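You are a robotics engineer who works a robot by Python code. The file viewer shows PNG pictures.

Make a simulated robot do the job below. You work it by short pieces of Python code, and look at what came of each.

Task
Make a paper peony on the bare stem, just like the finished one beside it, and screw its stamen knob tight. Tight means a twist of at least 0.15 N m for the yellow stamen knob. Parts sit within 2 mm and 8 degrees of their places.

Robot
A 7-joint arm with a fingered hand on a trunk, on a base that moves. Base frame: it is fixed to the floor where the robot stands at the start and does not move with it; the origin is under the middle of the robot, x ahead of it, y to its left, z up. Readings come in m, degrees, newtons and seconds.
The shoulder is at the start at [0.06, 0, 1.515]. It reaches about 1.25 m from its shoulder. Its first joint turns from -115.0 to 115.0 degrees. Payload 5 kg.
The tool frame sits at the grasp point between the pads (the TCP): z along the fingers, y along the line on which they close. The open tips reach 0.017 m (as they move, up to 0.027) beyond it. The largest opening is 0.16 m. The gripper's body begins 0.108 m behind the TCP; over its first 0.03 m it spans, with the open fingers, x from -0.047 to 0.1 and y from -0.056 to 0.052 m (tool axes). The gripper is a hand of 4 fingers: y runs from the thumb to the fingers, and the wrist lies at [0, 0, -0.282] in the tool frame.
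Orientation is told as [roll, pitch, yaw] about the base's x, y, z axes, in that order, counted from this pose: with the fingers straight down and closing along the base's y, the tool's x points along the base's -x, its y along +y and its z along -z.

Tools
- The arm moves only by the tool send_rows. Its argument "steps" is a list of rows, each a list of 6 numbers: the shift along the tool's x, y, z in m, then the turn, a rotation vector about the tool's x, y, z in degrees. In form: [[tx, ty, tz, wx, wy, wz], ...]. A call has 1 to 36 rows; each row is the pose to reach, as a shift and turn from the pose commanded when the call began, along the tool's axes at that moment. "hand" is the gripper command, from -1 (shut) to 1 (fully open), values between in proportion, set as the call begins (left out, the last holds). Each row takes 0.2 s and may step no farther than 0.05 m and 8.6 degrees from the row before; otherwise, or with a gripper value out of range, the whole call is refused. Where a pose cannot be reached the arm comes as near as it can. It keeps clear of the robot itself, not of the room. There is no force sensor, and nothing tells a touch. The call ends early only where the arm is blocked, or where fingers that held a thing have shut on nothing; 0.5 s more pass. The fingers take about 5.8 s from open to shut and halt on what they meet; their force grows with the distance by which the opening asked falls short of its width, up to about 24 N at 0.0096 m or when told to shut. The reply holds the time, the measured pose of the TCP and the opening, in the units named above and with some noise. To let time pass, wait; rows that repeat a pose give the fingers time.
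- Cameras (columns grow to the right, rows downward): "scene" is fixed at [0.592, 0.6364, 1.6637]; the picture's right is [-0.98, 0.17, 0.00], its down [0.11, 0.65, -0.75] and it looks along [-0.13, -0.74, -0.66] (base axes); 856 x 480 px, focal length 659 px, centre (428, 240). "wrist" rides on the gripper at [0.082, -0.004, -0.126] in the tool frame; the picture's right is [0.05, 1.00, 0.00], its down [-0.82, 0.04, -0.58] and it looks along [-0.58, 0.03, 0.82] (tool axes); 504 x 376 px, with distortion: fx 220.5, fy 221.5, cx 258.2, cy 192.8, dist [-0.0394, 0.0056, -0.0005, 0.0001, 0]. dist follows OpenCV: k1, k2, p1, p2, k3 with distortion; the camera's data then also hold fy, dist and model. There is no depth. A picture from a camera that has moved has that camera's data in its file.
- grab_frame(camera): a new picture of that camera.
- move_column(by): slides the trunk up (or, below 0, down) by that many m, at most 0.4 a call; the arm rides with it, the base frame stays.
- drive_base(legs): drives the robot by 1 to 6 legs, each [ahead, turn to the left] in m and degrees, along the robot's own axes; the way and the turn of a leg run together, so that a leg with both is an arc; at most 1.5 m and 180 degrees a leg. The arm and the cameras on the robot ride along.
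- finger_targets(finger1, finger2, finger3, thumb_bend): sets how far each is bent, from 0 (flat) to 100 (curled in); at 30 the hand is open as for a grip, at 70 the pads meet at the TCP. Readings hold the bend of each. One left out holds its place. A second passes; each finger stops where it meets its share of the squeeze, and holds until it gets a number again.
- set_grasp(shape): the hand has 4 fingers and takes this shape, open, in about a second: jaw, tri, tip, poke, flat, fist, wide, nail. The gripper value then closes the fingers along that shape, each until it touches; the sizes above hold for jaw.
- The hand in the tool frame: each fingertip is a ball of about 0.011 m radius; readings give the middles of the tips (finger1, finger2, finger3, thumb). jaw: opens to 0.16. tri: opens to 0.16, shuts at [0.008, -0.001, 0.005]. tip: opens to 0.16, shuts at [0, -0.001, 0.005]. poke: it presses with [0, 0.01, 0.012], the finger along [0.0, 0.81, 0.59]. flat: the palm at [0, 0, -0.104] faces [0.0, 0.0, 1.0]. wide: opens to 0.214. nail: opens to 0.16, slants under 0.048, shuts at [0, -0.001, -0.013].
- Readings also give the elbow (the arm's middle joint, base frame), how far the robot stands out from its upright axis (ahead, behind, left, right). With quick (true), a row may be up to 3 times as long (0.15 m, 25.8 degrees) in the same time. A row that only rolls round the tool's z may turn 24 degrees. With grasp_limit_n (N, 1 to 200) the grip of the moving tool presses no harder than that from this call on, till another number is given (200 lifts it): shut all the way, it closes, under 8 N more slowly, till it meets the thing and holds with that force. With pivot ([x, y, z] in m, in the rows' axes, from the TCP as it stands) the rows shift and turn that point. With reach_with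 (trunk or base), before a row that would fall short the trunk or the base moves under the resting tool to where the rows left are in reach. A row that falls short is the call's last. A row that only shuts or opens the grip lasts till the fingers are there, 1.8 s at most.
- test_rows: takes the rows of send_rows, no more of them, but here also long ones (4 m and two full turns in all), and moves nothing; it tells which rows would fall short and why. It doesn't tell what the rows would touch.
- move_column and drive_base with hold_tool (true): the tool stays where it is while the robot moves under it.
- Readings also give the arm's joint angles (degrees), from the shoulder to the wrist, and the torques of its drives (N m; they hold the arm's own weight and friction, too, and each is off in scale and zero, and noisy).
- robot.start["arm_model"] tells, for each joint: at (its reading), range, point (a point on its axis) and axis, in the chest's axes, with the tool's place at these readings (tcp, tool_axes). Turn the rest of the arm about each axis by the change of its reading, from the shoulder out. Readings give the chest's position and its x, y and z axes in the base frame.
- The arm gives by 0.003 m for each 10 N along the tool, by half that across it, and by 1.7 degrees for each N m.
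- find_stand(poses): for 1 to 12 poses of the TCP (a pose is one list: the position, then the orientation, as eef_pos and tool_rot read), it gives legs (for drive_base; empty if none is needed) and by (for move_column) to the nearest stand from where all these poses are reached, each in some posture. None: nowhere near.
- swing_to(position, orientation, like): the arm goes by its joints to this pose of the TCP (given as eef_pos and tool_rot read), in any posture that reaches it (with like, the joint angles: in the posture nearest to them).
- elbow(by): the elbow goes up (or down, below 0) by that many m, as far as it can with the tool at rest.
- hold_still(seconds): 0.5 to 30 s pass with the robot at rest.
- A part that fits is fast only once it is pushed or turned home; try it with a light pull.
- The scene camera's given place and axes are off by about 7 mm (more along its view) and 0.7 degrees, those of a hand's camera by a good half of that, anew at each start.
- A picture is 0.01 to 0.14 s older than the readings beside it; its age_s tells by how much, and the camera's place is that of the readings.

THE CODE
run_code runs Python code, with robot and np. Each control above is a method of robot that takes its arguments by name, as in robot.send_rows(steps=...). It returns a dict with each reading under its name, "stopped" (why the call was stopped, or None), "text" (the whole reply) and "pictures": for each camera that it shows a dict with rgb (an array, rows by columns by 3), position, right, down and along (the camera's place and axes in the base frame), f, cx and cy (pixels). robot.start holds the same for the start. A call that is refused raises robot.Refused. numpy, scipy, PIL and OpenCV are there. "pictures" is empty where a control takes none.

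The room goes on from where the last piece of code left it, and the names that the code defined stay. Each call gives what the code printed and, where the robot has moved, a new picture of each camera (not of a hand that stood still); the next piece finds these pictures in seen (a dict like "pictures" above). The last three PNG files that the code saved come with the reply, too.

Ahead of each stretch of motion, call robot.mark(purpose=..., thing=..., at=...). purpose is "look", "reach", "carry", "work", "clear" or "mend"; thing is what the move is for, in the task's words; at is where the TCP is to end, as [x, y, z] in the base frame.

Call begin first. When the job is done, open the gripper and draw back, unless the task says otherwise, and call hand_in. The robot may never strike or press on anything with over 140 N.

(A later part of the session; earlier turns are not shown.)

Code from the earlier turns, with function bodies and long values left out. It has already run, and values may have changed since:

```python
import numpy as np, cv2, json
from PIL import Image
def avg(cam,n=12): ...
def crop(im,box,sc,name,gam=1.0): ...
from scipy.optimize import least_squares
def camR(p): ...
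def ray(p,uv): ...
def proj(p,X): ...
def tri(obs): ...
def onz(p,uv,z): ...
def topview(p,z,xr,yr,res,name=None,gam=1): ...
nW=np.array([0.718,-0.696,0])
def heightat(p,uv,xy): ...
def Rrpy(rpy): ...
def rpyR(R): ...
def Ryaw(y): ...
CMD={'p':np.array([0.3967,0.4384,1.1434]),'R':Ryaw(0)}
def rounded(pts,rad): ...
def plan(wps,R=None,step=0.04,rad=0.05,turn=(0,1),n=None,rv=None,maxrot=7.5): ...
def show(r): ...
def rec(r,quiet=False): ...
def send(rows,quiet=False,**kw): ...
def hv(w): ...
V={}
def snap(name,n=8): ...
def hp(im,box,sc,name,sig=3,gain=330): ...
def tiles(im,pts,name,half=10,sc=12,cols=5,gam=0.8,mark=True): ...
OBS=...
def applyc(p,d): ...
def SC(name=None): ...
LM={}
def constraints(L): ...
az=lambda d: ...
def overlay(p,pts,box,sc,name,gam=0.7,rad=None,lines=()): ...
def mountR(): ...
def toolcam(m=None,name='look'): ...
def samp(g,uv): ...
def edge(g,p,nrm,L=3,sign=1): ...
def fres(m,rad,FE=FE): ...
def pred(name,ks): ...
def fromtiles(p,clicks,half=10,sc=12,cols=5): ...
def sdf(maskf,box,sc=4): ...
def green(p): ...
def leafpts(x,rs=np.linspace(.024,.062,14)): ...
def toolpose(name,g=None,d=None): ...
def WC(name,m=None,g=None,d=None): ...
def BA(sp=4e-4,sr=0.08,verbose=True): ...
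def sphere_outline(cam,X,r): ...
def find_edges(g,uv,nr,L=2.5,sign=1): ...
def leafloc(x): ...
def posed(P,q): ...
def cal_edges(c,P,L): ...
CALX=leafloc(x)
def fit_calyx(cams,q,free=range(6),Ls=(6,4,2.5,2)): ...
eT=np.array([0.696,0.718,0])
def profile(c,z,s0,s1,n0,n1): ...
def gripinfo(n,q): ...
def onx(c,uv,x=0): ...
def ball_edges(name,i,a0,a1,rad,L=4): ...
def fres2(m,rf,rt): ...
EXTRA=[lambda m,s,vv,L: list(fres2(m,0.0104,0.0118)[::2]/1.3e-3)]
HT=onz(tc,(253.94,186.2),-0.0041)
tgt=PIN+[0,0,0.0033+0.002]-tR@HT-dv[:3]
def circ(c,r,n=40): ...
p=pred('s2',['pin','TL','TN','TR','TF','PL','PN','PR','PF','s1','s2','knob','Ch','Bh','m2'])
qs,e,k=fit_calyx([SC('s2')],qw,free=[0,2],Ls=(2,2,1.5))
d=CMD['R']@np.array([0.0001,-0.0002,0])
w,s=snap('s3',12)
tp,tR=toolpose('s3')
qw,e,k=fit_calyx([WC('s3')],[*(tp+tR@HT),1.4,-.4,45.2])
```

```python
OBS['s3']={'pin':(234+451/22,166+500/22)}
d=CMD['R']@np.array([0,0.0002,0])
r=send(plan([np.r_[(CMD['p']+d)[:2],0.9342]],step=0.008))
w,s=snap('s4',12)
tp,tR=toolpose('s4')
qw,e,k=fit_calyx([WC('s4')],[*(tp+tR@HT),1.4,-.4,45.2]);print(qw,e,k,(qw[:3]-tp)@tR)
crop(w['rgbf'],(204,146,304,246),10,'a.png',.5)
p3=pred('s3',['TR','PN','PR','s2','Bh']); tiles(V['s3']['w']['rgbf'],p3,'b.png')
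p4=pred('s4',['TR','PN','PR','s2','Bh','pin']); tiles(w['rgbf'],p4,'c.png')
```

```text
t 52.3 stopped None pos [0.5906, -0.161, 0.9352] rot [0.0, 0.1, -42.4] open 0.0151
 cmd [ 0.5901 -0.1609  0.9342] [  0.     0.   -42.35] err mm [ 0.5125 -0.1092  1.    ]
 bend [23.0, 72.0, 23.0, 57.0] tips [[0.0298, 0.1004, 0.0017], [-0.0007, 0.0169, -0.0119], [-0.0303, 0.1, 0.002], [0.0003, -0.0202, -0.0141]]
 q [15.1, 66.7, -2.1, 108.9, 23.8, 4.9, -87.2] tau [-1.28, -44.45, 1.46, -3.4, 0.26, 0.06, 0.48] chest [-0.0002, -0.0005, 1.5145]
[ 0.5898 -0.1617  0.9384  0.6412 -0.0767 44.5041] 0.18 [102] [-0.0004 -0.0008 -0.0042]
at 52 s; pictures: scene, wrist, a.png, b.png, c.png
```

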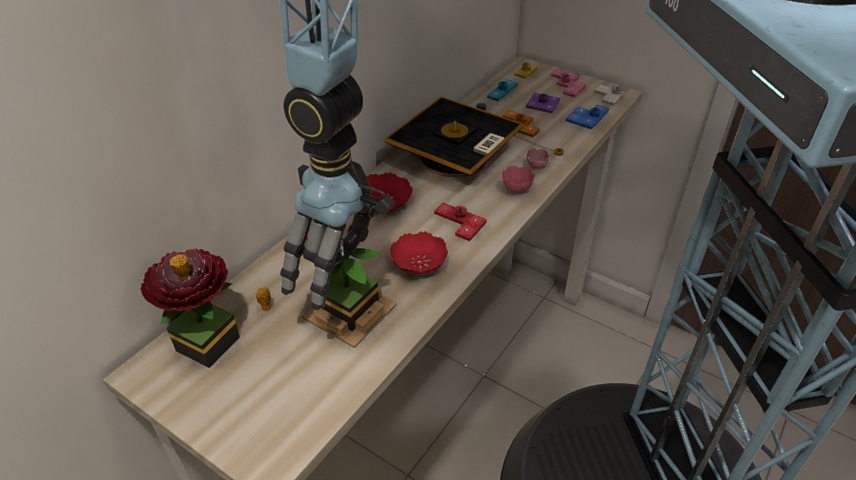

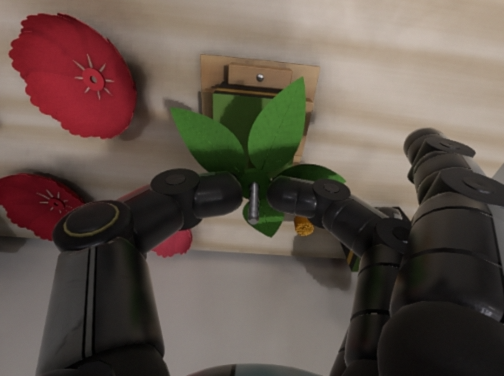

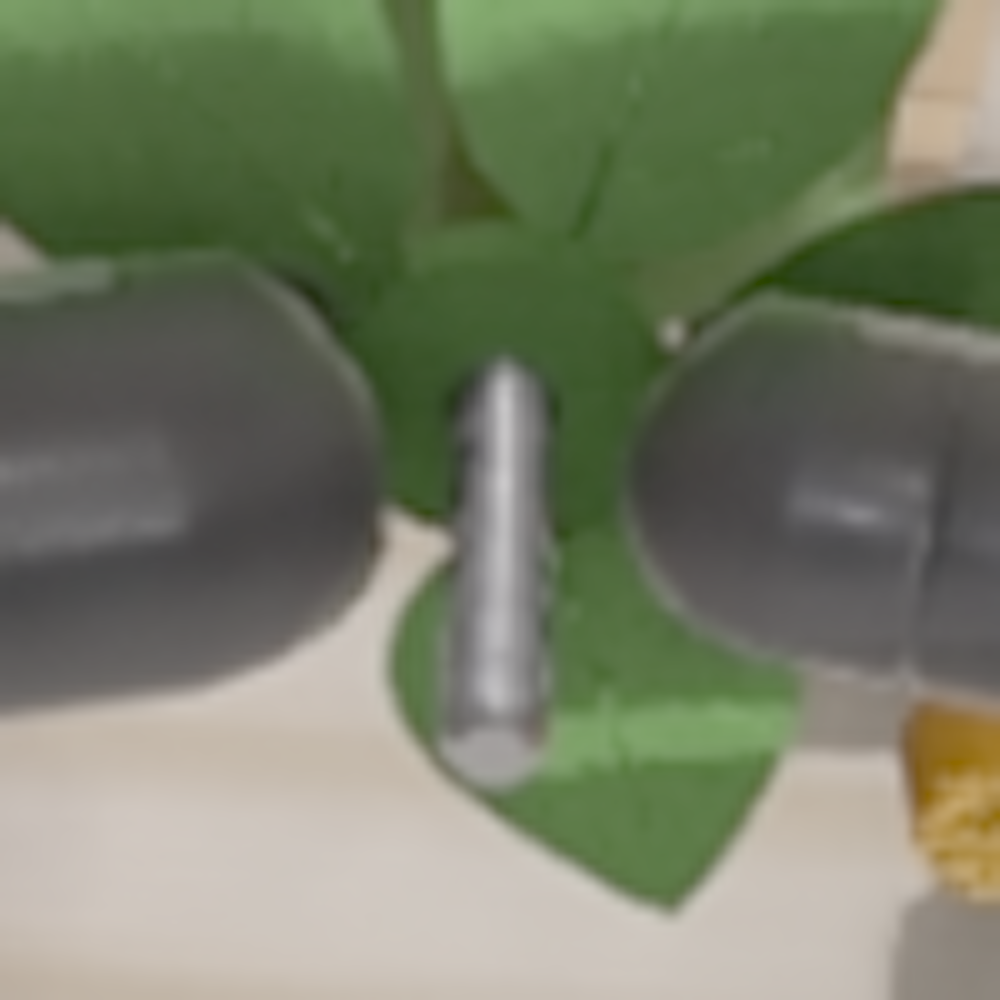

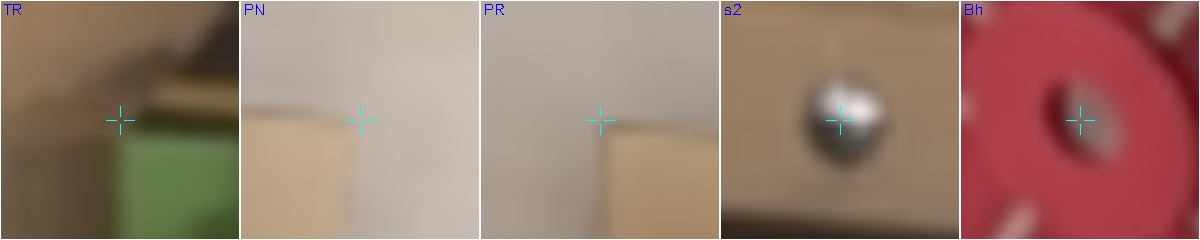

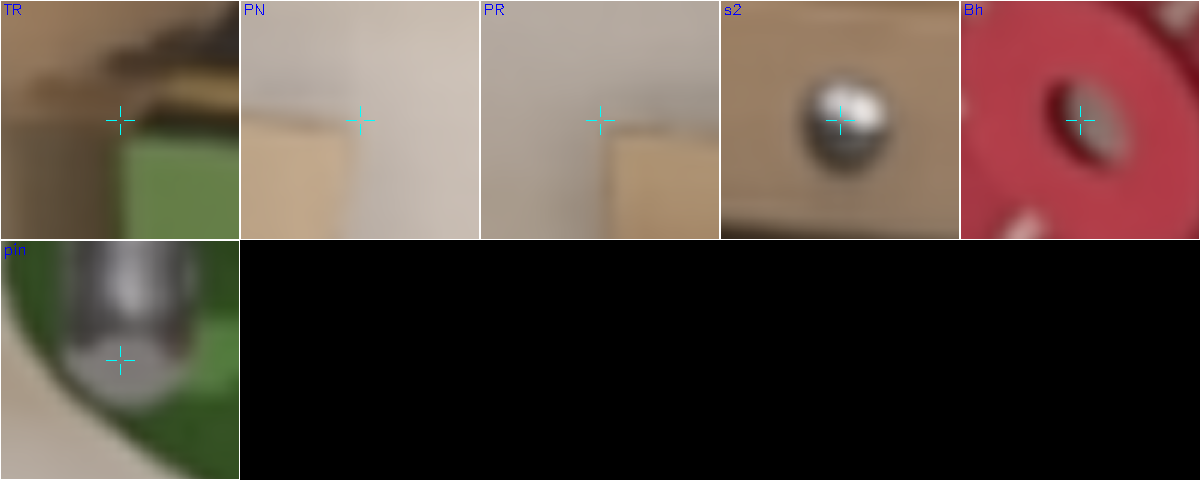

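```python
OBS['s3'].update(fromtiles(p3,{'TR':(116,130),'PN':(361,123),'PR':(604,127),'s2':(845,124),'Bh':(1084,122)}))
OBS['s4']=fromtiles(p4,{'TR':(120,132),'PN':(362,125),'PR':(607,129),'s2':(845,128),'Bh':(1088,124),'pin':(127,372)})
OBS['scene']['Ah']=(382.7,198.0); LM['Ah']=onz(SC(),OBS['scene']['Ah'],.802)
BA(verbose=['pin','TL','TR','Bh','Ah']) if False else None
crop(V['s4']['w']['rgbf'],(0,0,160,160),7,'a.png',.7)
crop(V['s2']['w']['rgbf'],(0,0,170,240),5,'b.png',.6)
crop(V['s1']['w']['rgbf'],(50,70,170,180),9,'c.png',.7)
```

```text
at 52 s; pictures: a.png, b.png, c.png
```

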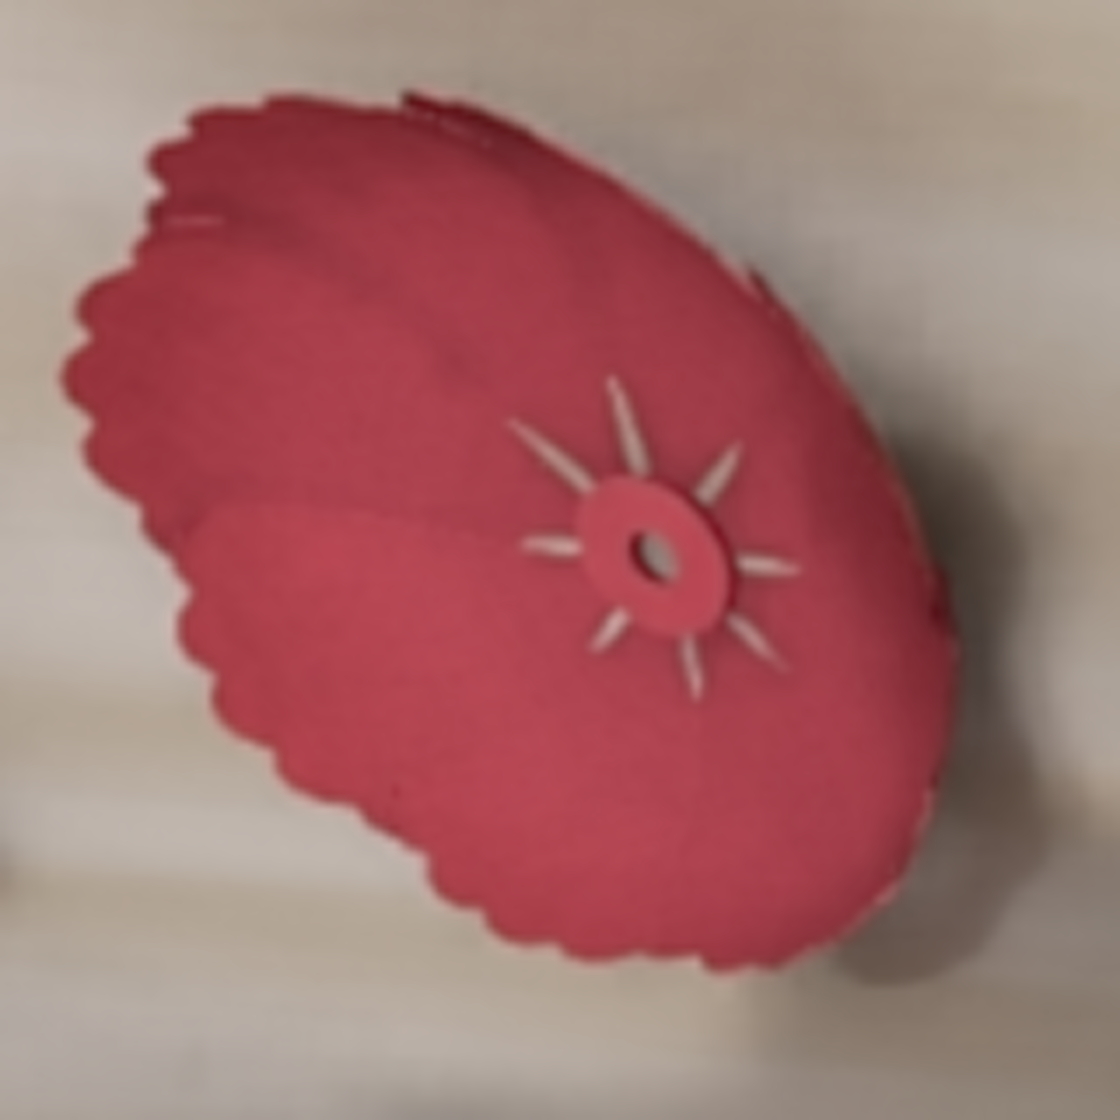

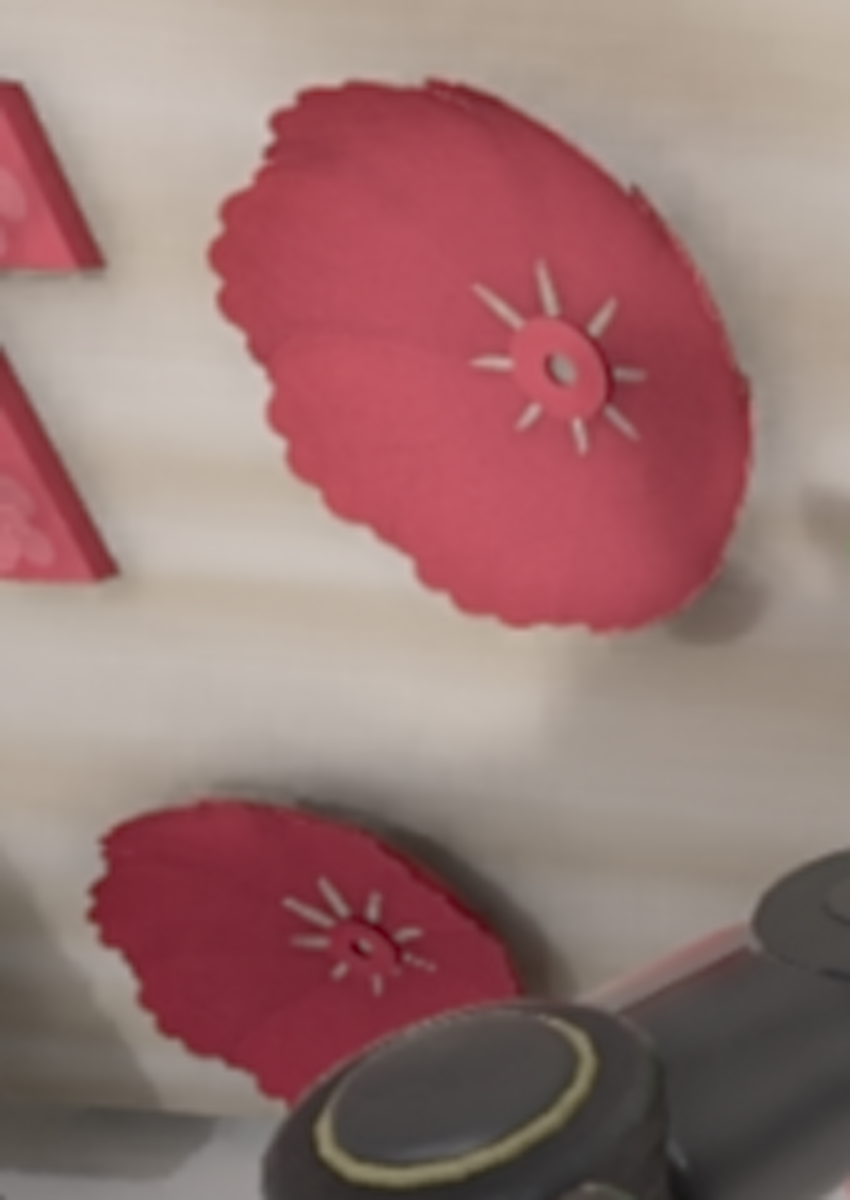

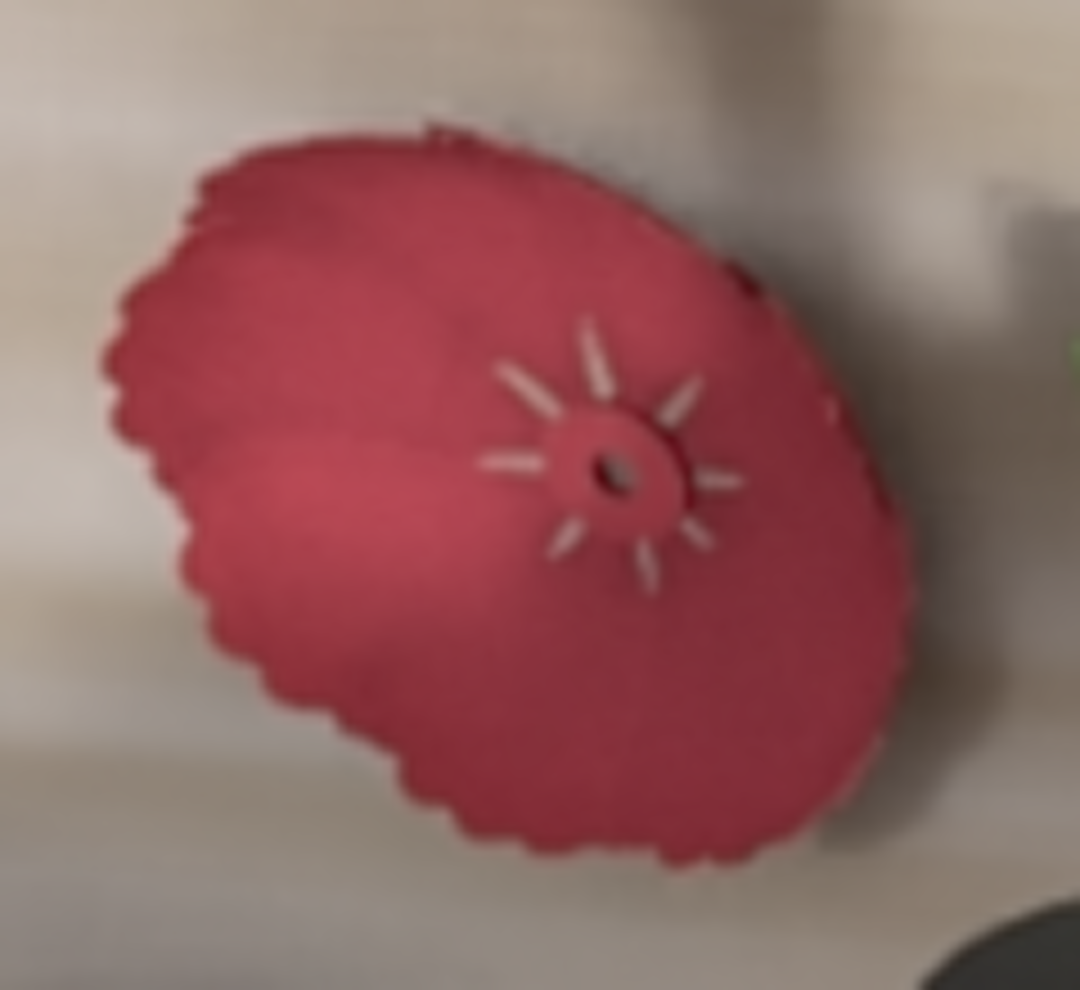

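```python
OBS['s2']['Ah']=(363/5,946/5)
BA(verbose=['pin','TL','TR','Bh','Ah','Ch','c0']); PIN=LM['pin'].copy(); ZT=0.7983
def stop_(ph,n,d,e):
    u=((ph*n/(2*np.pi)+.5)%1-.5)*2
    return 1-d*u*u-e*(1-np.abs(np.cos(np.pi*u/0.46)))
def cup_pts(n,sh,ph,s):
    R,H,th,d,e=sh; th=np.radians(th); ss=s*stop_(ph,n,d,e)
    rho=.010+(R-.010)*np.sin(th*ss)/np.sin(th); z=0.001+(H-.001)*(1-np.cos(th*ss))/(1-np.cos(th))
    return np.stack([rho*np.cos(ph),rho*np.sin(ph),z],-1)
def cup_rim(n,sh,q,m=480): return posed(cup_pts(n,sh,np.linspace(0,2*np.pi,m),1.0),np.array(q,float))
def cup_polar(c,n,sh,q,ce,al):
    ph=np.linspace(0,2*np.pi,361); P=posed(cup_pts(n,sh,ph[None,:],np.array([1,.92,.84,.76,.68,.6,.5,.4,.3,.2])[:,None]),q)
    uv=proj(c,P.reshape(-1,3)).reshape(10,-1,2)-ce; a=uv[:,:-1].reshape(-1,2); b=uv[:,1:].reshape(-1,2)
    D=np.c_[np.cos(al),np.sin(al)]; N=np.c_[-D[:,1],D[:,0]]
    na,nb=N@a.T,N@b.T; i,j=np.nonzero(na*nb<=0); t=na[i,j]/(na[i,j]-nb[i,j]+1e-12)
    rr=((a[j]+t[:,None]*(b[j]-a[j]))*D[i]).sum(1); out=np.zeros(len(al)); np.maximum.at(out,i,rr); return out
def red(p): a=p['rgbf']; return (a[...,0]-a[...,1])/(a[...,0]+8)
def cup_obs(c,n,sh,q,L,thr=0.22):
    ce=proj(c,q[:3]+[0,0,sh[1]*.6])[0]; al=np.linspace(0,2*np.pi,240,endpoint=False); D=np.c_[np.cos(al),np.sin(al)]
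    rm=cup_polar(c,n,sh,q,ce,al); e,mx,ok=find_edges(c['rgbf'][...,1],ce+D*rm[:,None],D,L); G=red(c)
    ok&=(mx>5)&(samp(G,e-2.5*D)>thr)&(samp(G,e+3*D)<thr+.05)&(e.min(1)>2)
    return ce,al[ok],np.linalg.norm(e-ce,axis=1)[ok]
def fit_cup(cams,n,sh,q,free,Ls=(6,4,2.5),scan=False):
    x=np.r_[q,sh].astype(float); free=list(free); sc=np.array([1e-3]*3+[1]*3+[1e-3,1e-3,3,.02,.01])
    for it,L in enumerate(Ls):
        O=[cup_obs(c,n,x[6:],x[:6],L) for c in cams]
        def full(xx): return np.concatenate([cup_polar(c,n,xx[6:],xx[:6],ce,al)-ro for c,(ce,al,ro) in zip(cams,O)])
        if scan and it<2:
            cs=[]; ps=np.arange(0,360/n,2.)
            for ph in ps: xx=x.copy(); xx[5]=ph; cs.append(np.log1p(full(xx)**2).sum())
            x[5]=ps[np.argmin(cs)]
        x0=x.copy()
        def f(z): xx=x0.copy(); xx[free]+=(z-1)*sc[free]; return full(xx)
        sol=least_squares(f,np.ones(len(free)),loss='cauchy',f_scale=L/8,max_nfev=12); x[free]+=(sol.x-1)*sc[free]
    print('fit q',x[:6],'sh',x[6:],'med',np.median(abs(sol.fun)).round(2),[len(o[1]) for o in O])
    return x[:6],x[6:]
def showcup(c,n,sh,q,pad=8,size=560,extra=()):
    uv=proj(c,np.vstack([cup_rim(n,sh,q),circ(q[:3],.02)])); a=np.floor(uv.min(0)-pad).astype(int).clip(0); wd=int((uv.max(0)-a).max()+pad)
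    im=overlay(c,[],(a[0],a[1],a[0]+wd,a[1]+wd),size/wd,None,lines=[cup_rim(n,sh,q),posed(circ([0,0,.003],.0035),q)]+list(extra))
    o=np.zeros((size,size,3),np.uint8); o[:im.shape[0],:im.shape[1]]=im[:size,:size]; return o
CUP={}
cams=[SC(),WC('s1'),WC('s2'),WC('s4')]
q,sh=fit_cup(cams,8,[.055,.034,70,.09,.03],[*LM['Bh'][:2],ZT,0,0,0],[0,1,5,6,7,8,9,10],scan=True); CUP['B']=dict(n=8,q=q,sh=sh)
ims=[showcup(c,8,sh,q) for c in cams]; Image.fromarray(np.vstack([np.hstack(ims[:2]),np.hstack(ims[2:])])).save('a.png')
```

```text
scene rms 0.20 {}
start rms 0.25 {}
look rms 0.21 {}
calyx_pre rms 0.19 {}
calyx_low rms 0.14 {}
s1 rms 0.15 {}
s2 rms 0.09 {}
s3 rms 0.12 {}
s4 rms 0.08 {}
mount [1.9885 0.1801 8.4201] [-0.2826 -0.1675  0.1367] sd [0.414  0.465  0.6661] [0.1257 0.1168 0.0996]
scene [  6.5175  -2.7716 -12.0625] [-0.4296 -0.0976  0.3713] g [ 0.0178  0.0684 -0.0013]
start [ 0.19 -0.03  0.1 ] [-0.05 -0.11  0.08]
look [-0.02 -0.13  0.15] [-0.03  0.05  0.13]
calyx_pre [-0.11  0.04 -0.39] [0.04 0.04 0.02]
calyx_low [-0.15  0.15  0.1 ] [ 0.05 -0.01 -0.05]
s1 [ 0.43 -0.14  0.03] [ 0.02 -0.11 -0.02]
s2 [ 0.35 -0.05  0.18] [-0.04 -0.02 -0.06]
s3 [-0.17  0.06 -0.14] [-0.01 -0.   -0.  ]
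s4 [-0.29  0.07  0.  ] [-0.01  0.02 -0.01]
pin [ 0.5902 -0.162   0.9695] [0.5 0.5 0.7]
TL [ 0.6432 -0.1618  0.8628] [0.5 0.6 0.8]
TR [ 0.5365 -0.1624  0.8628] [0.5 0.5 0.8]
Bh [ 0.4472 -0.266   0.8017] [0.8 1.2 1.8]
Ah [ 0.494  -0.4512  0.8182] [ 3.9 36.9 29.3]
Ch [ 0.6224 -0.3665  0.8049] [0.9 2.  2.2]
c0 [ 0.7447 -0.048   0.7981] [0.5 0.5 0.8]
fit q [ 0.4473 -0.2661  0.7983  0.      0.     22.064 ] sh [ 0.0548  0.0325 91.0173  0.1479  0.0605] med 0.35 [239, 215, 240, 224]
at 52 s; pictures: a.png
```

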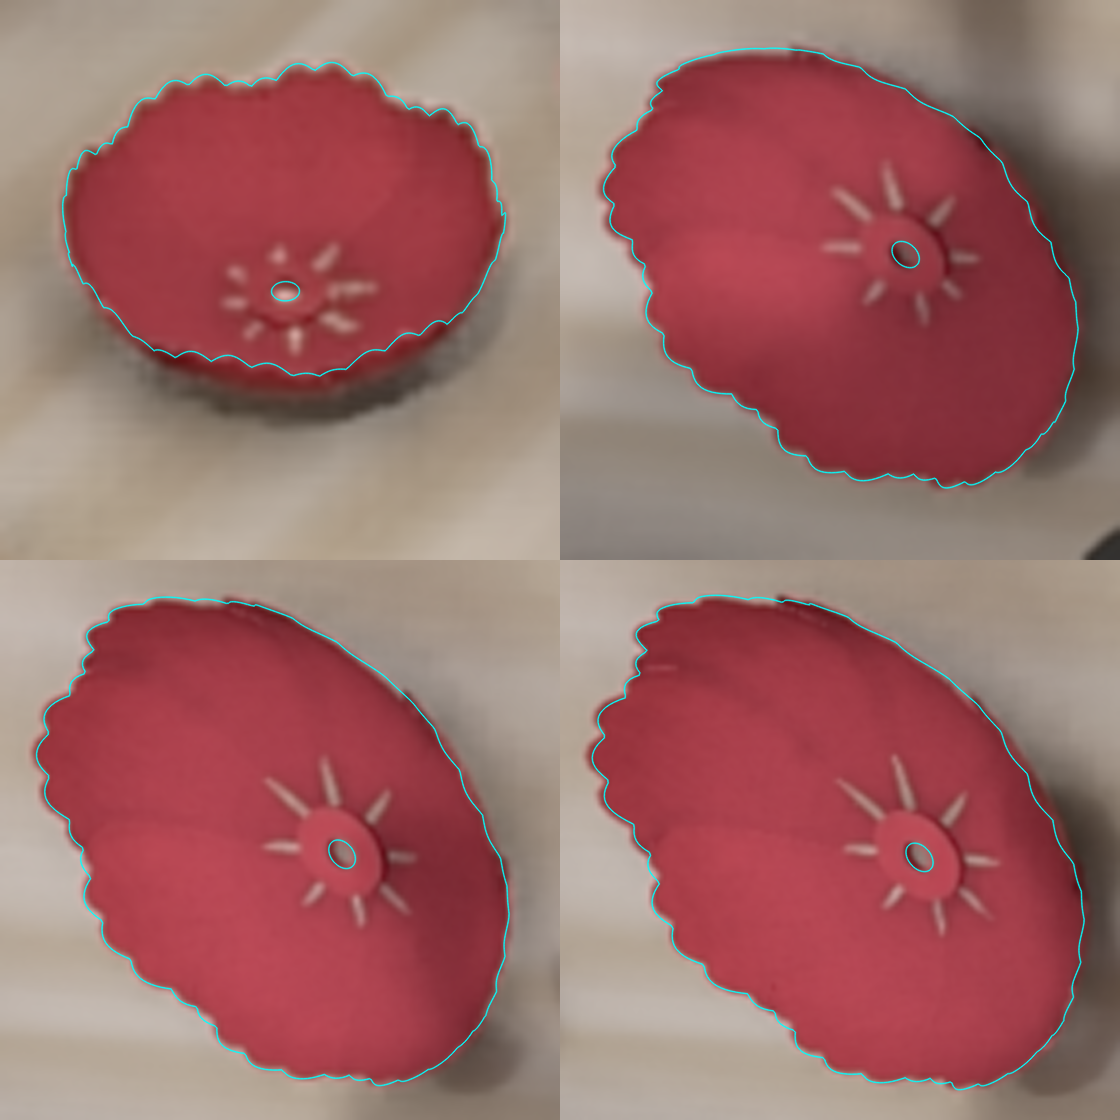

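```python
EXTRA.append(lambda m,s,vv,L:[(L['Ah'][2]-L['Bh'][2])/4e-4,(L['Ch'][2]-L['Bh'][2])/4e-4,(L['Bh'][2]-L['c0'][2]-.003)/8e-4])
BA(verbose=['pin','TL','TR','Bh','Ah','Ch','c0','mknob','knob']); PIN=LM['pin'].copy()
ims=[]
for k,n,sh,xy,cams,free in [('A',8,[.063,.029,85,.15,.06],LM['Ah'][:2],[SC(),WC('s2'),WC('s4')],[0,1,5,6,7,8,9,10]),('C',7,[.045,.036,95,.15,.06],LM['Ch'][:2],[SC(),WC('look')],[0,1,5,6,7,8,9,10]),
    ('D',6,[.035,.038,100,.15,.06],onz(SC(),(518,177),.827)[:2],[SC()],[0,1,5,6,7]),('E',5,[.026,.036,105,.15,.06],onz(SC(),(537.5,156),.826)[:2],[SC()],[0,1,5,6,7])]:
    q,sh=fit_cup(cams,n,sh,[*xy,ZT,0,0,0],free,scan=True,Ls=(4,3,2)); CUP[k]=dict(n=n,q=q,sh=sh); ims+=[showcup(c,n,sh,q,size=400) for c in cams[:2]]
Image.fromarray(np.vstack([np.hstack(ims[:3]),np.hstack(ims[3:])])).save('a.png')
```

```text
scene rms 0.21 {}
start rms 0.25 {}
look rms 0.21 {}
calyx_pre rms 0.19 {}
calyx_low rms 0.15 {}
s1 rms 0.15 {}
s2 rms 0.09 {}
s3 rms 0.11 {}
s4 rms 0.07 {}
mount [1.9552 0.2219 8.4036] [-0.2627 -0.1563  0.1388] sd [0.4118 0.4646 0.6657] [0.1255 0.1158 0.0997]
scene [  4.3964  -3.7656 -11.7429] [-0.4842  0.0092  0.3538] g [ 0.0211  0.0638 -0.0011]
start [ 0.2  -0.03  0.13] [-0.06 -0.13  0.08]
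look [-0.02 -0.09  0.14] [-0.02  0.05  0.17]
calyx_pre [-0.1   0.04 -0.39] [0.04 0.04 0.01]
calyx_low [-0.14  0.15  0.13] [ 0.05 -0.01 -0.06]
s1 [ 0.42 -0.14  0.03] [ 0.02 -0.11 -0.02]
s2 [ 0.34 -0.06  0.17] [-0.04 -0.02 -0.06]
s3 [-0.18  0.04 -0.14] [-0.01 -0.   -0.  ]
s4 [-0.3   0.06 -0.02] [-0.01  0.02 -0.01]
pin [ 0.5902 -0.162   0.9695] [0.5 0.5 0.7]
TL [ 0.6432 -0.1619  0.8627] [0.5 0.6 0.8]
TR [ 0.5365 -0.1625  0.8627] [0.5 0.5 0.8]
Bh [ 0.4471 -0.266   0.8016] [0.7 0.9 1. ]
Ah [ 0.4917 -0.4717  0.8016] [1.  1.7 1.1]
Ch [ 0.6216 -0.3692  0.8017] [0.8 1.2 1. ]
c0 [ 0.7446 -0.0478  0.7983] [0.5 0.5 0.8]
mknob [ 0.8333 -0.1315  0.9937] [1.1 1.2 1.8]
knob [ 0.7368 -0.1957  0.8417] [0.8 1.4 1.5]
fit q [ 0.4923 -0.4709  0.7983  0.      0.     21.1151] sh [ 0.0626  0.0277 97.218   0.1693  0.0561] med 0.28 [238, 125, 103]
fit q [ 0.6222 -0.3688  0.7983  0.      0.      5.3008] sh [ 0.0442  0.0372 96.251   0.1549  0.0502] med 0.28 [207, 184]
fit q [ 0.2012 -0.4476  0.7983  0.      0.     39.6158] sh [  0.0329   0.0481 100.       0.15     0.06  ] med 0.32 [216]
fit q [ 0.1306 -0.5303  0.7983  0.      0.      1.7454] sh [  0.0243   0.0337 105.       0.15     0.06  ] med 0.24 [218]
at 52 s; pictures: a.png
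```

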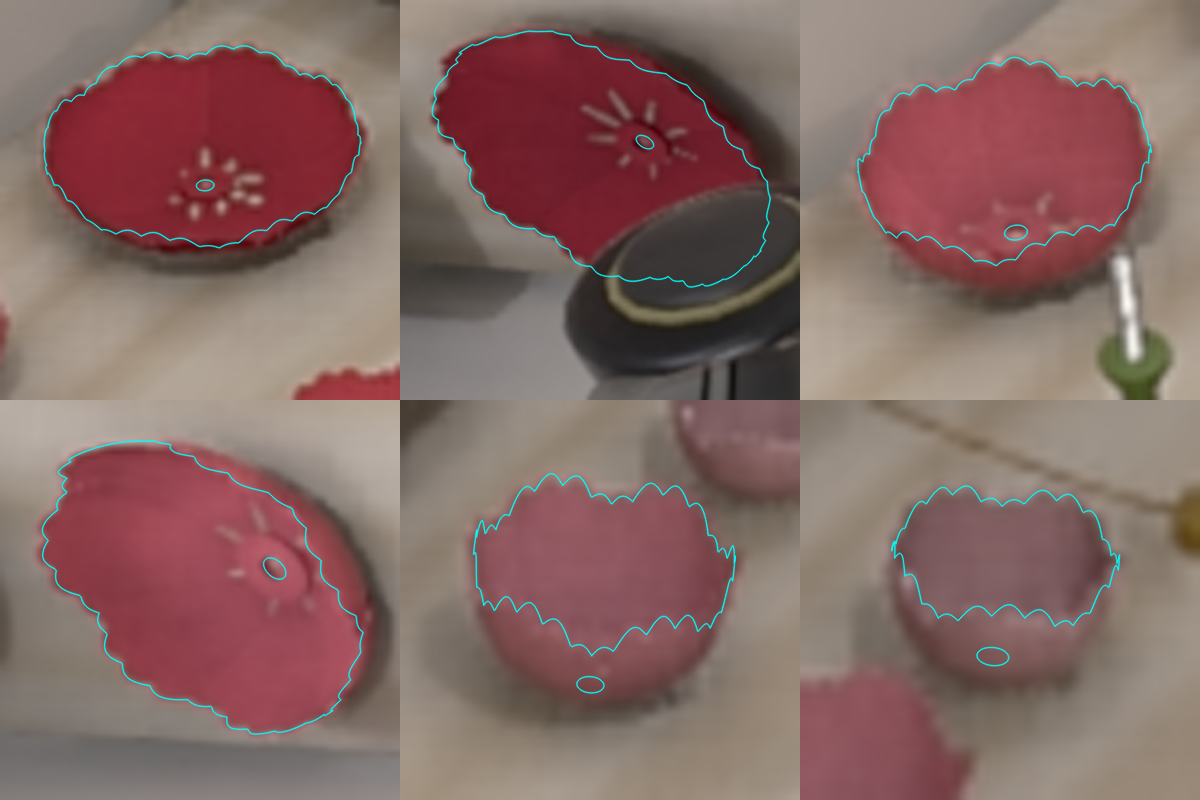

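```python
FLC=LM['mknob'][:2].copy(); zb=LM['m0'][2]+.017; print(zb)
qA,_=fit_cup([SC(),WC('look')],8,CUP['A']['sh'],[*FLC,zb,0,0,0],[0,1,2,5],scan=True,Ls=(3,2.5,2))
FLC=qA[:2]; zb=qA[2]
def unwrap(c,R,z0,z1,a0=-180,a1=180,gam=.5):
    ph=np.radians(np.linspace(a0,a1,1440)); z=np.linspace(z1,z0,110)
    P=np.stack(np.broadcast_arrays(FLC[0]+R*np.cos(ph)[None],FLC[1]+R*np.sin(ph)[None],z[:,None]),-1)
    uv=(proj(c,P.reshape(-1,3)).reshape(110,-1,2)-.5).astype(np.float32)
    im=cv2.remap(c['rgbf'],uv[...,0],uv[...,1],cv2.INTER_CUBIC); im=np.ascontiguousarray(np.clip(330*(np.clip(im,0,255)/255)**gam,0,255).astype(np.uint8))
    for a in range(a0,a1,30):
        x=int((a-a0)/(a1-a0)*1440); cv2.line(im,(x,102),(x,110),(0,255,255),1); cv2.putText(im,str(a),(x+2,108),0,.35,(0,255,255),1)
    return im
for c,nm in [(WC('look'),'a.png'),(SC(),'b.png')]:
    Image.fromarray(np.vstack([unwrap(c,CUP[k]['sh'][0],zb+.0033*i+CUP[k]['sh'][1]-.02,zb+.0033*i+CUP[k]['sh'][1]+.01) for i,k in enumerate('ABCDE')])).save(nm)
```

```text
0.931590991523473
fit q [ 0.8322 -0.13    0.9343  0.      0.     26.1192] sh [ 0.0626  0.0277 97.218   0.1693  0.0561] med 0.61 [178, 209]
at 52 s; pictures: a.png, b.png
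```

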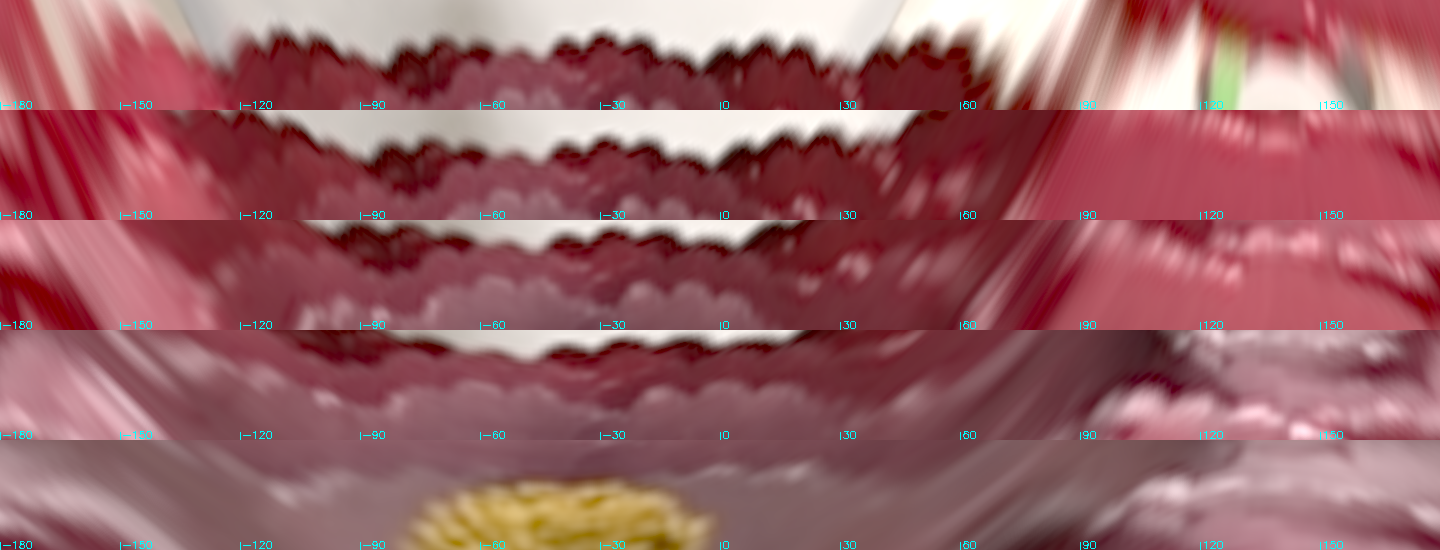

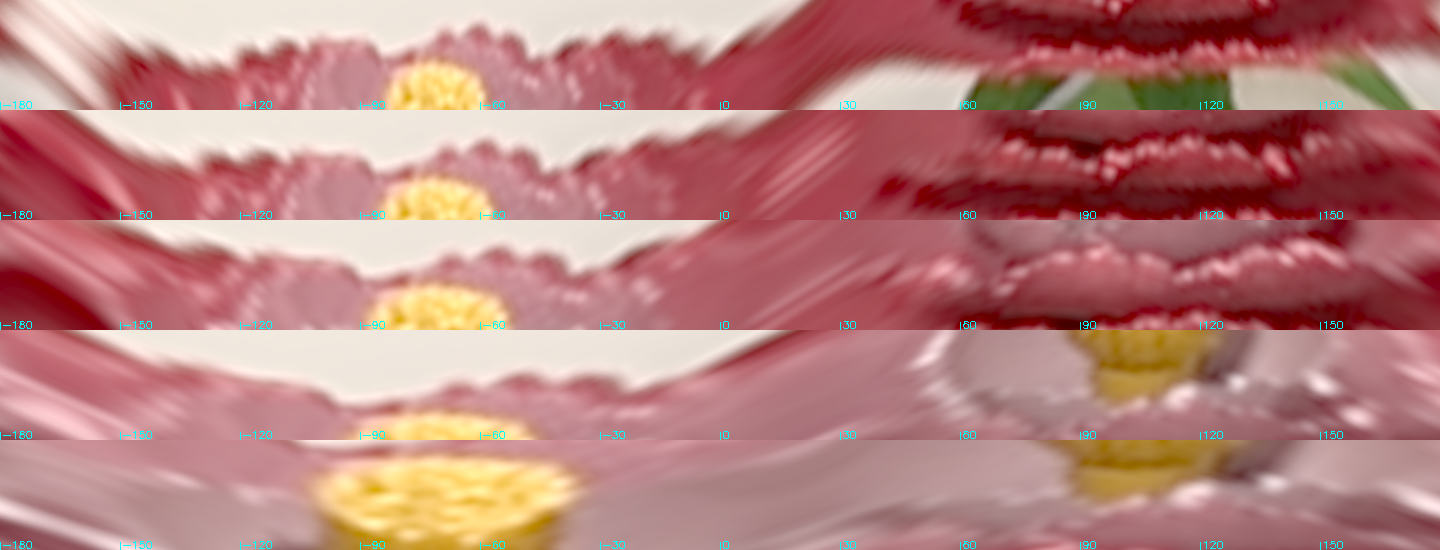

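```python
cams=[SC(),WC('s2'),WC('s4')]
q,sh=fit_cup(cams,9,CUP['A']['sh'],CUP['A']['q'],[0,1,5,6,7,8,9,10],scan=True,Ls=(3,2.5,2)); CUP['A']=dict(n=9,q=q,sh=sh)
qA,_=fit_cup([SC(),WC('look')],9,sh,[*LM['mknob'][:2],.932,0,0,11.2],[0,1,2,5],Ls=(3,2,1.5,1.5))
FLC=qA[:2]; zb=qA[2]
ims=[showcup(c,9,sh,q) for c in cams[:2]]+[showcup(c,9,sh,qA) for c in (SC(),WC('look'))]; Image.fromarray(np.vstack([np.hstack(ims[:2]),np.hstack(ims[2:])])).save('c.png')
RH={'A':sh[:2],'B':CUP['B']['sh'][:2],'C':CUP['C']['sh'][:2],'D':(.0335,.041),'E':(.0243,.035)}
for c,nm in [(WC('look'),'a.png'),(SC(),'b.png')]:
    Image.fromarray(np.vstack([unwrap(c,RH[k][0],zb+.003*i+RH[k][1]-.02,zb+.003*i+RH[k][1]+.01) for i,k in enumerate('ABCDE')])).save(nm)
```

```text
fit q [ 0.4921 -0.4712  0.7983  0.      0.      6.0486] sh [ 0.0636  0.0268 92.4457  0.1439  0.0639] med 0.29 [239, 133, 104]
fit q [ 0.8329 -0.1305  0.9338  0.      0.     12.2671] sh [ 0.0636  0.0268 92.4457  0.1439  0.0639] med 0.46 [189, 223]
at 52 s; pictures: c.png, a.png, b.png
```

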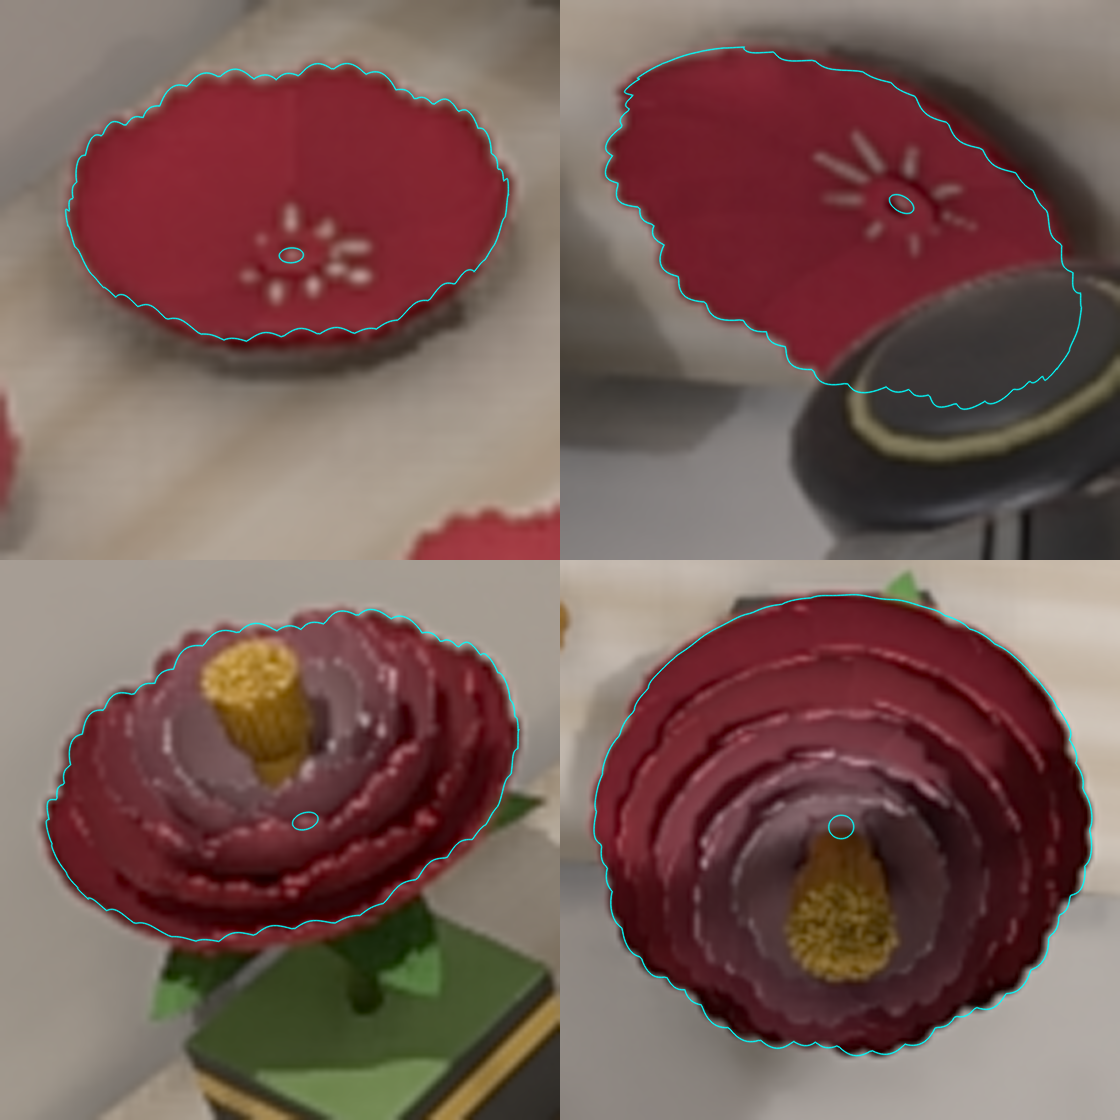

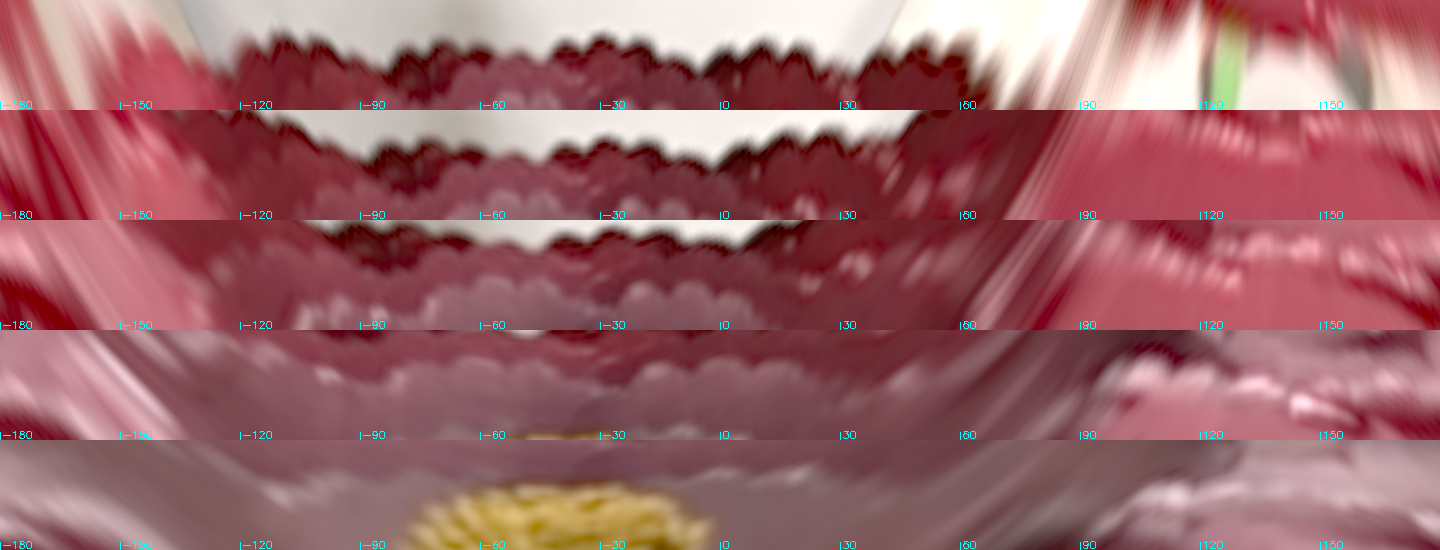

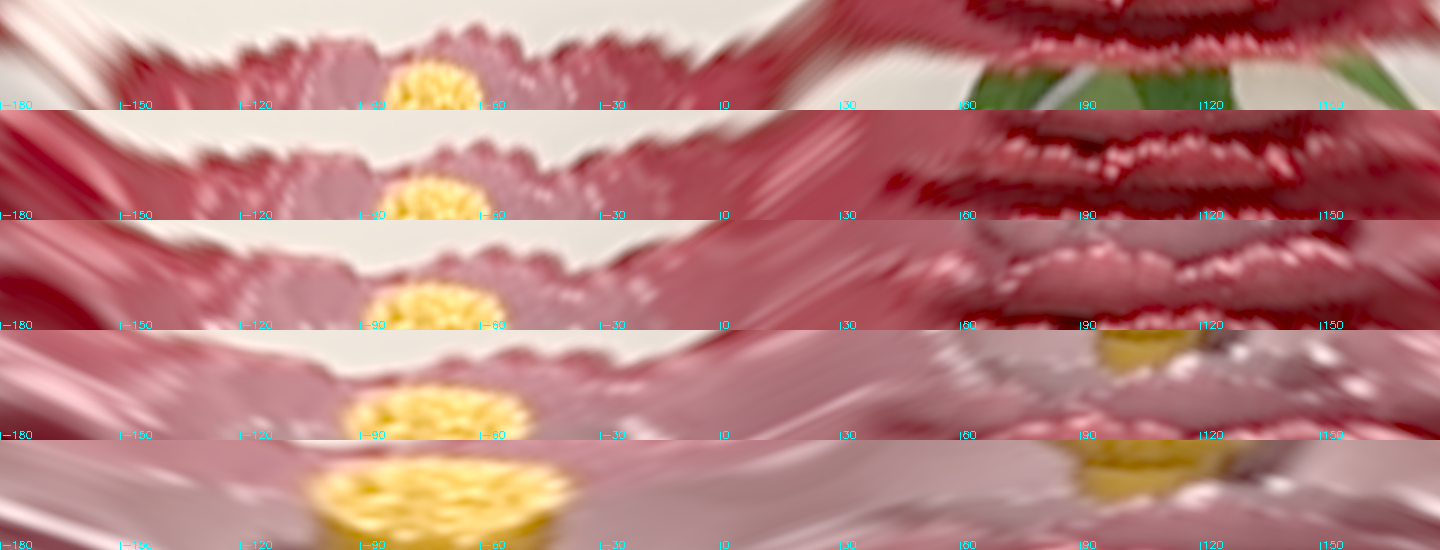

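```python
X,e=tri([(SC(),(385.5,139.5)),(WC('s1'),(20,260))]); print('tray corner',X,e)
for uv in [(385.5,139.5),(471,172),(521.5,124),(441,97.5)]:
    P=onz(SC(),uv,X[2]); print(P,'along',P@eT,'n',P@nW)
qA0=CUP['A']['q']; print('A',qA0[:3]@eT,qA0[:3]@nW)
robot.mark(purpose='clear',thing='green calyx of the paper peony',at=[CMD['p'][0],CMD['p'][1],1.0])
r=send([[0]*6],hand=hv(0.032),grasp_limit_n=200)
w,s=snap('s5')
qw,e,k=fit_calyx([WC('s5')],qw);print(qw,e,k)
```

```text
tray corner [ 0.4668 -0.6103  0.8579] [np.float64(0.0021199856538213686), np.float64(0.0021199856538213356)]
[ 0.4647 -0.6111  0.8579] along -0.11534754314536252 n 0.7589607349235763
[ 0.3037 -0.4549  0.8579] along -0.11521495555610468 n 0.534678360675696
[ 0.1463 -0.618   0.8579] along -0.3418859161907644 n 0.5351912739430259
[ 0.3063 -0.772   0.8579] along -0.34110208657748015 n 0.7572950415501548
A 0.004213829298386282 0.6812676010452164
t 54.1 stopped None pos [0.5906, -0.161, 0.9351] rot [0.1, 0.0, -42.4] open 0.032
 cmd [ 0.5901 -0.1609  0.9342] [  0.     0.   -42.35] err mm [ 0.5125 -0.1092  0.9   ]
 bend [2.0, 67.0, 2.0, 52.0] tips [[0.0303, 0.124, -0.0132], [0.0005, 0.0262, -0.0123], [-0.0295, 0.1222, -0.013], [0.0003, -0.0293, -0.0137]]
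 q [15.1, 66.7, -2.1, 108.9, 23.8, 4.9, -87.2] tau [-0.8, -44.99, 1.36, -3.83, 0.28, 0.1, 0.45] chest [-0.0001, -0.0005, 1.5144]
[ 0.5898 -0.1617  0.9384  0.571   0.0928 44.6016] 0.16 [111]
at 54 s; pictures: scene, wrist
```

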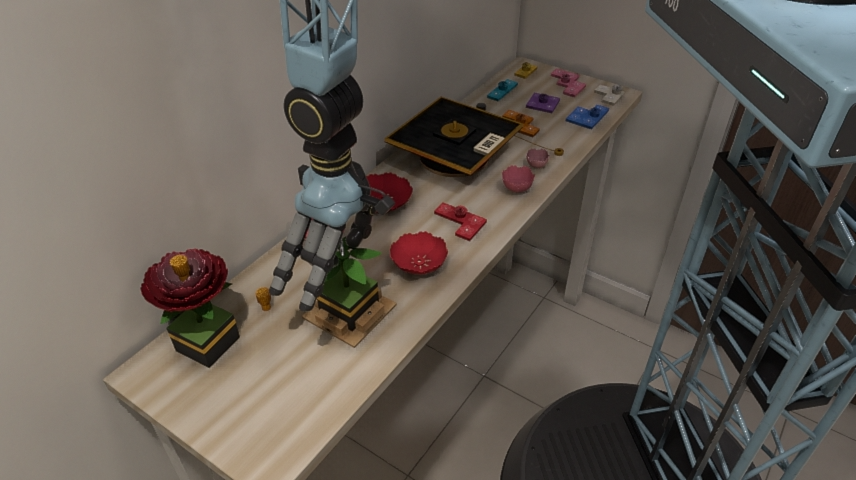

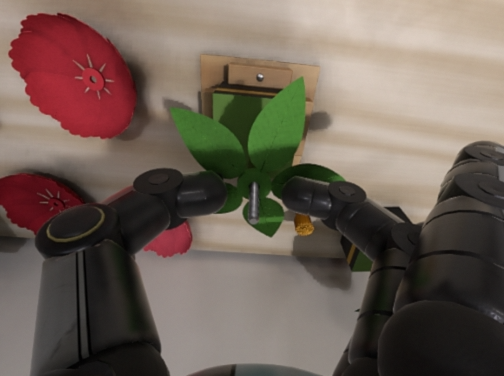

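```python
def rounded(pts,rad):
    pts=[np.array(p,float) for p in pts]; out=[pts[0]]; rad=np.broadcast_to(rad,(max(len(pts)-2,1),))
    for a,b,c,rd in zip(pts,pts[1:],pts[2:],rad):
        la,lc=np.linalg.norm(a-b),np.linalg.norm(c-b)
        p0=b+(a-b)*min(rd/la,.5);p2=b+(c-b)*min(rd/lc,.5)
        for t in np.linspace(0,1,12): out.append((1-t)**2*p0+2*t*(1-t)*b+t*t*p2)
    out.append(pts[-1]); return np.array(out)
ZCAL=0.9382
A=qA0[:2]; pre=np.r_[A,0.90]
robot.mark(purpose='reach',thing='largest petal ring of the paper peony',at=[*A,0.822])
rows=plan([np.r_[CMD['p'][:2],1.015],np.r_[A+[0.005,0.015],0.99],pre],Ryaw(-44),step=0.04,rad=[0.04,0.07])
print((CMD['p']+rows[:,:3]@CMD['R'].T)[:7])
r=send(rows)
r=rec(robot.set_grasp(shape='jaw'))
w,s=snap('A_pre')
q,sh=fit_cup([WC('A_pre')],9,CUP['A']['sh'],qA0,[0,1,2,5],Ls=(4,2.5,2))
Image.fromarray(showcup(WC('A_pre'),9,sh,q,size=1000)).save('a.png')
print(fit_calyx([SC('A_pre')],qw,free=[0,2,3,4,5],Ls=(2,2,1.5)))
```

```text
[[ 0.5901 -0.1609  0.945 ]
 [ 0.5901 -0.1609  0.9628]
 [ 0.5898 -0.1619  0.9865]
 [ 0.585  -0.1772  1.0088]
 [ 0.5753 -0.2079  1.011 ]
 [ 0.5646 -0.2418  1.0082]
 [ 0.5534 -0.2775  1.0051]]
t 57.9 stopped None pos [0.4922, -0.4714, 0.9012] rot [0.0, 0.1, -44.0] open 0.0321
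 cmd [ 0.4921 -0.4712  0.9   ] [  0.   0. -44.] err mm [ 0.0875 -0.235   1.2   ]
 bend [2.0, 67.0, 2.0, 52.0] tips [[0.0299, 0.1237, -0.0128], [0.0005, 0.0262, -0.0123], [-0.0295, 0.1222, -0.013], [0.0003, -0.0293, -0.0137]]
 q [44.1, 73.0, -4.2, 93.6, 16.7, 14.1, -107.6] tau [-1.85, -49.71, 0.91, -6.01, 0.14, 0.16, 0.39] chest [-0.0002, -0.0007, 1.5146]
t 58.8 stopped None pos [0.4923, -0.4715, 0.9009] rot [0.0, 0.1, -44.2] open 0.1596
 cmd [ 0.4921 -0.4712  0.9   ] [  0.   0. -44.] err mm [ 0.1875 -0.335   0.9   ]
 bend [27.0, 32.0, 27.0, 31.0] tips [[0.0304, 0.0917, 0.0079], [-0.0008, 0.0873, 0.0072], [-0.0298, 0.0904, 0.0085], [0.0, -0.0889, 0.0051]]
 q [44.0, 73.0, -4.3, 93.6, 16.8, 14.1, -107.5] tau [-0.96, -49.34, 0.41, -5.59, 0.24, 0.17, 0.37] chest [-0.0002, -0.0008, 1.5146]
fit q [ 0.4916 -0.4722  0.8008  0.      0.      7.2829] sh [ 0.0636  0.0268 92.4457  0.1439  0.0639] med 0.36 [235]
(array([ 0.5896, -0.1617,  0.9383,  2.086 ,  1.7119, 43.6349]), np.float64(0.19), [139])
at 59 s; pictures: scene, wrist, a.png
```

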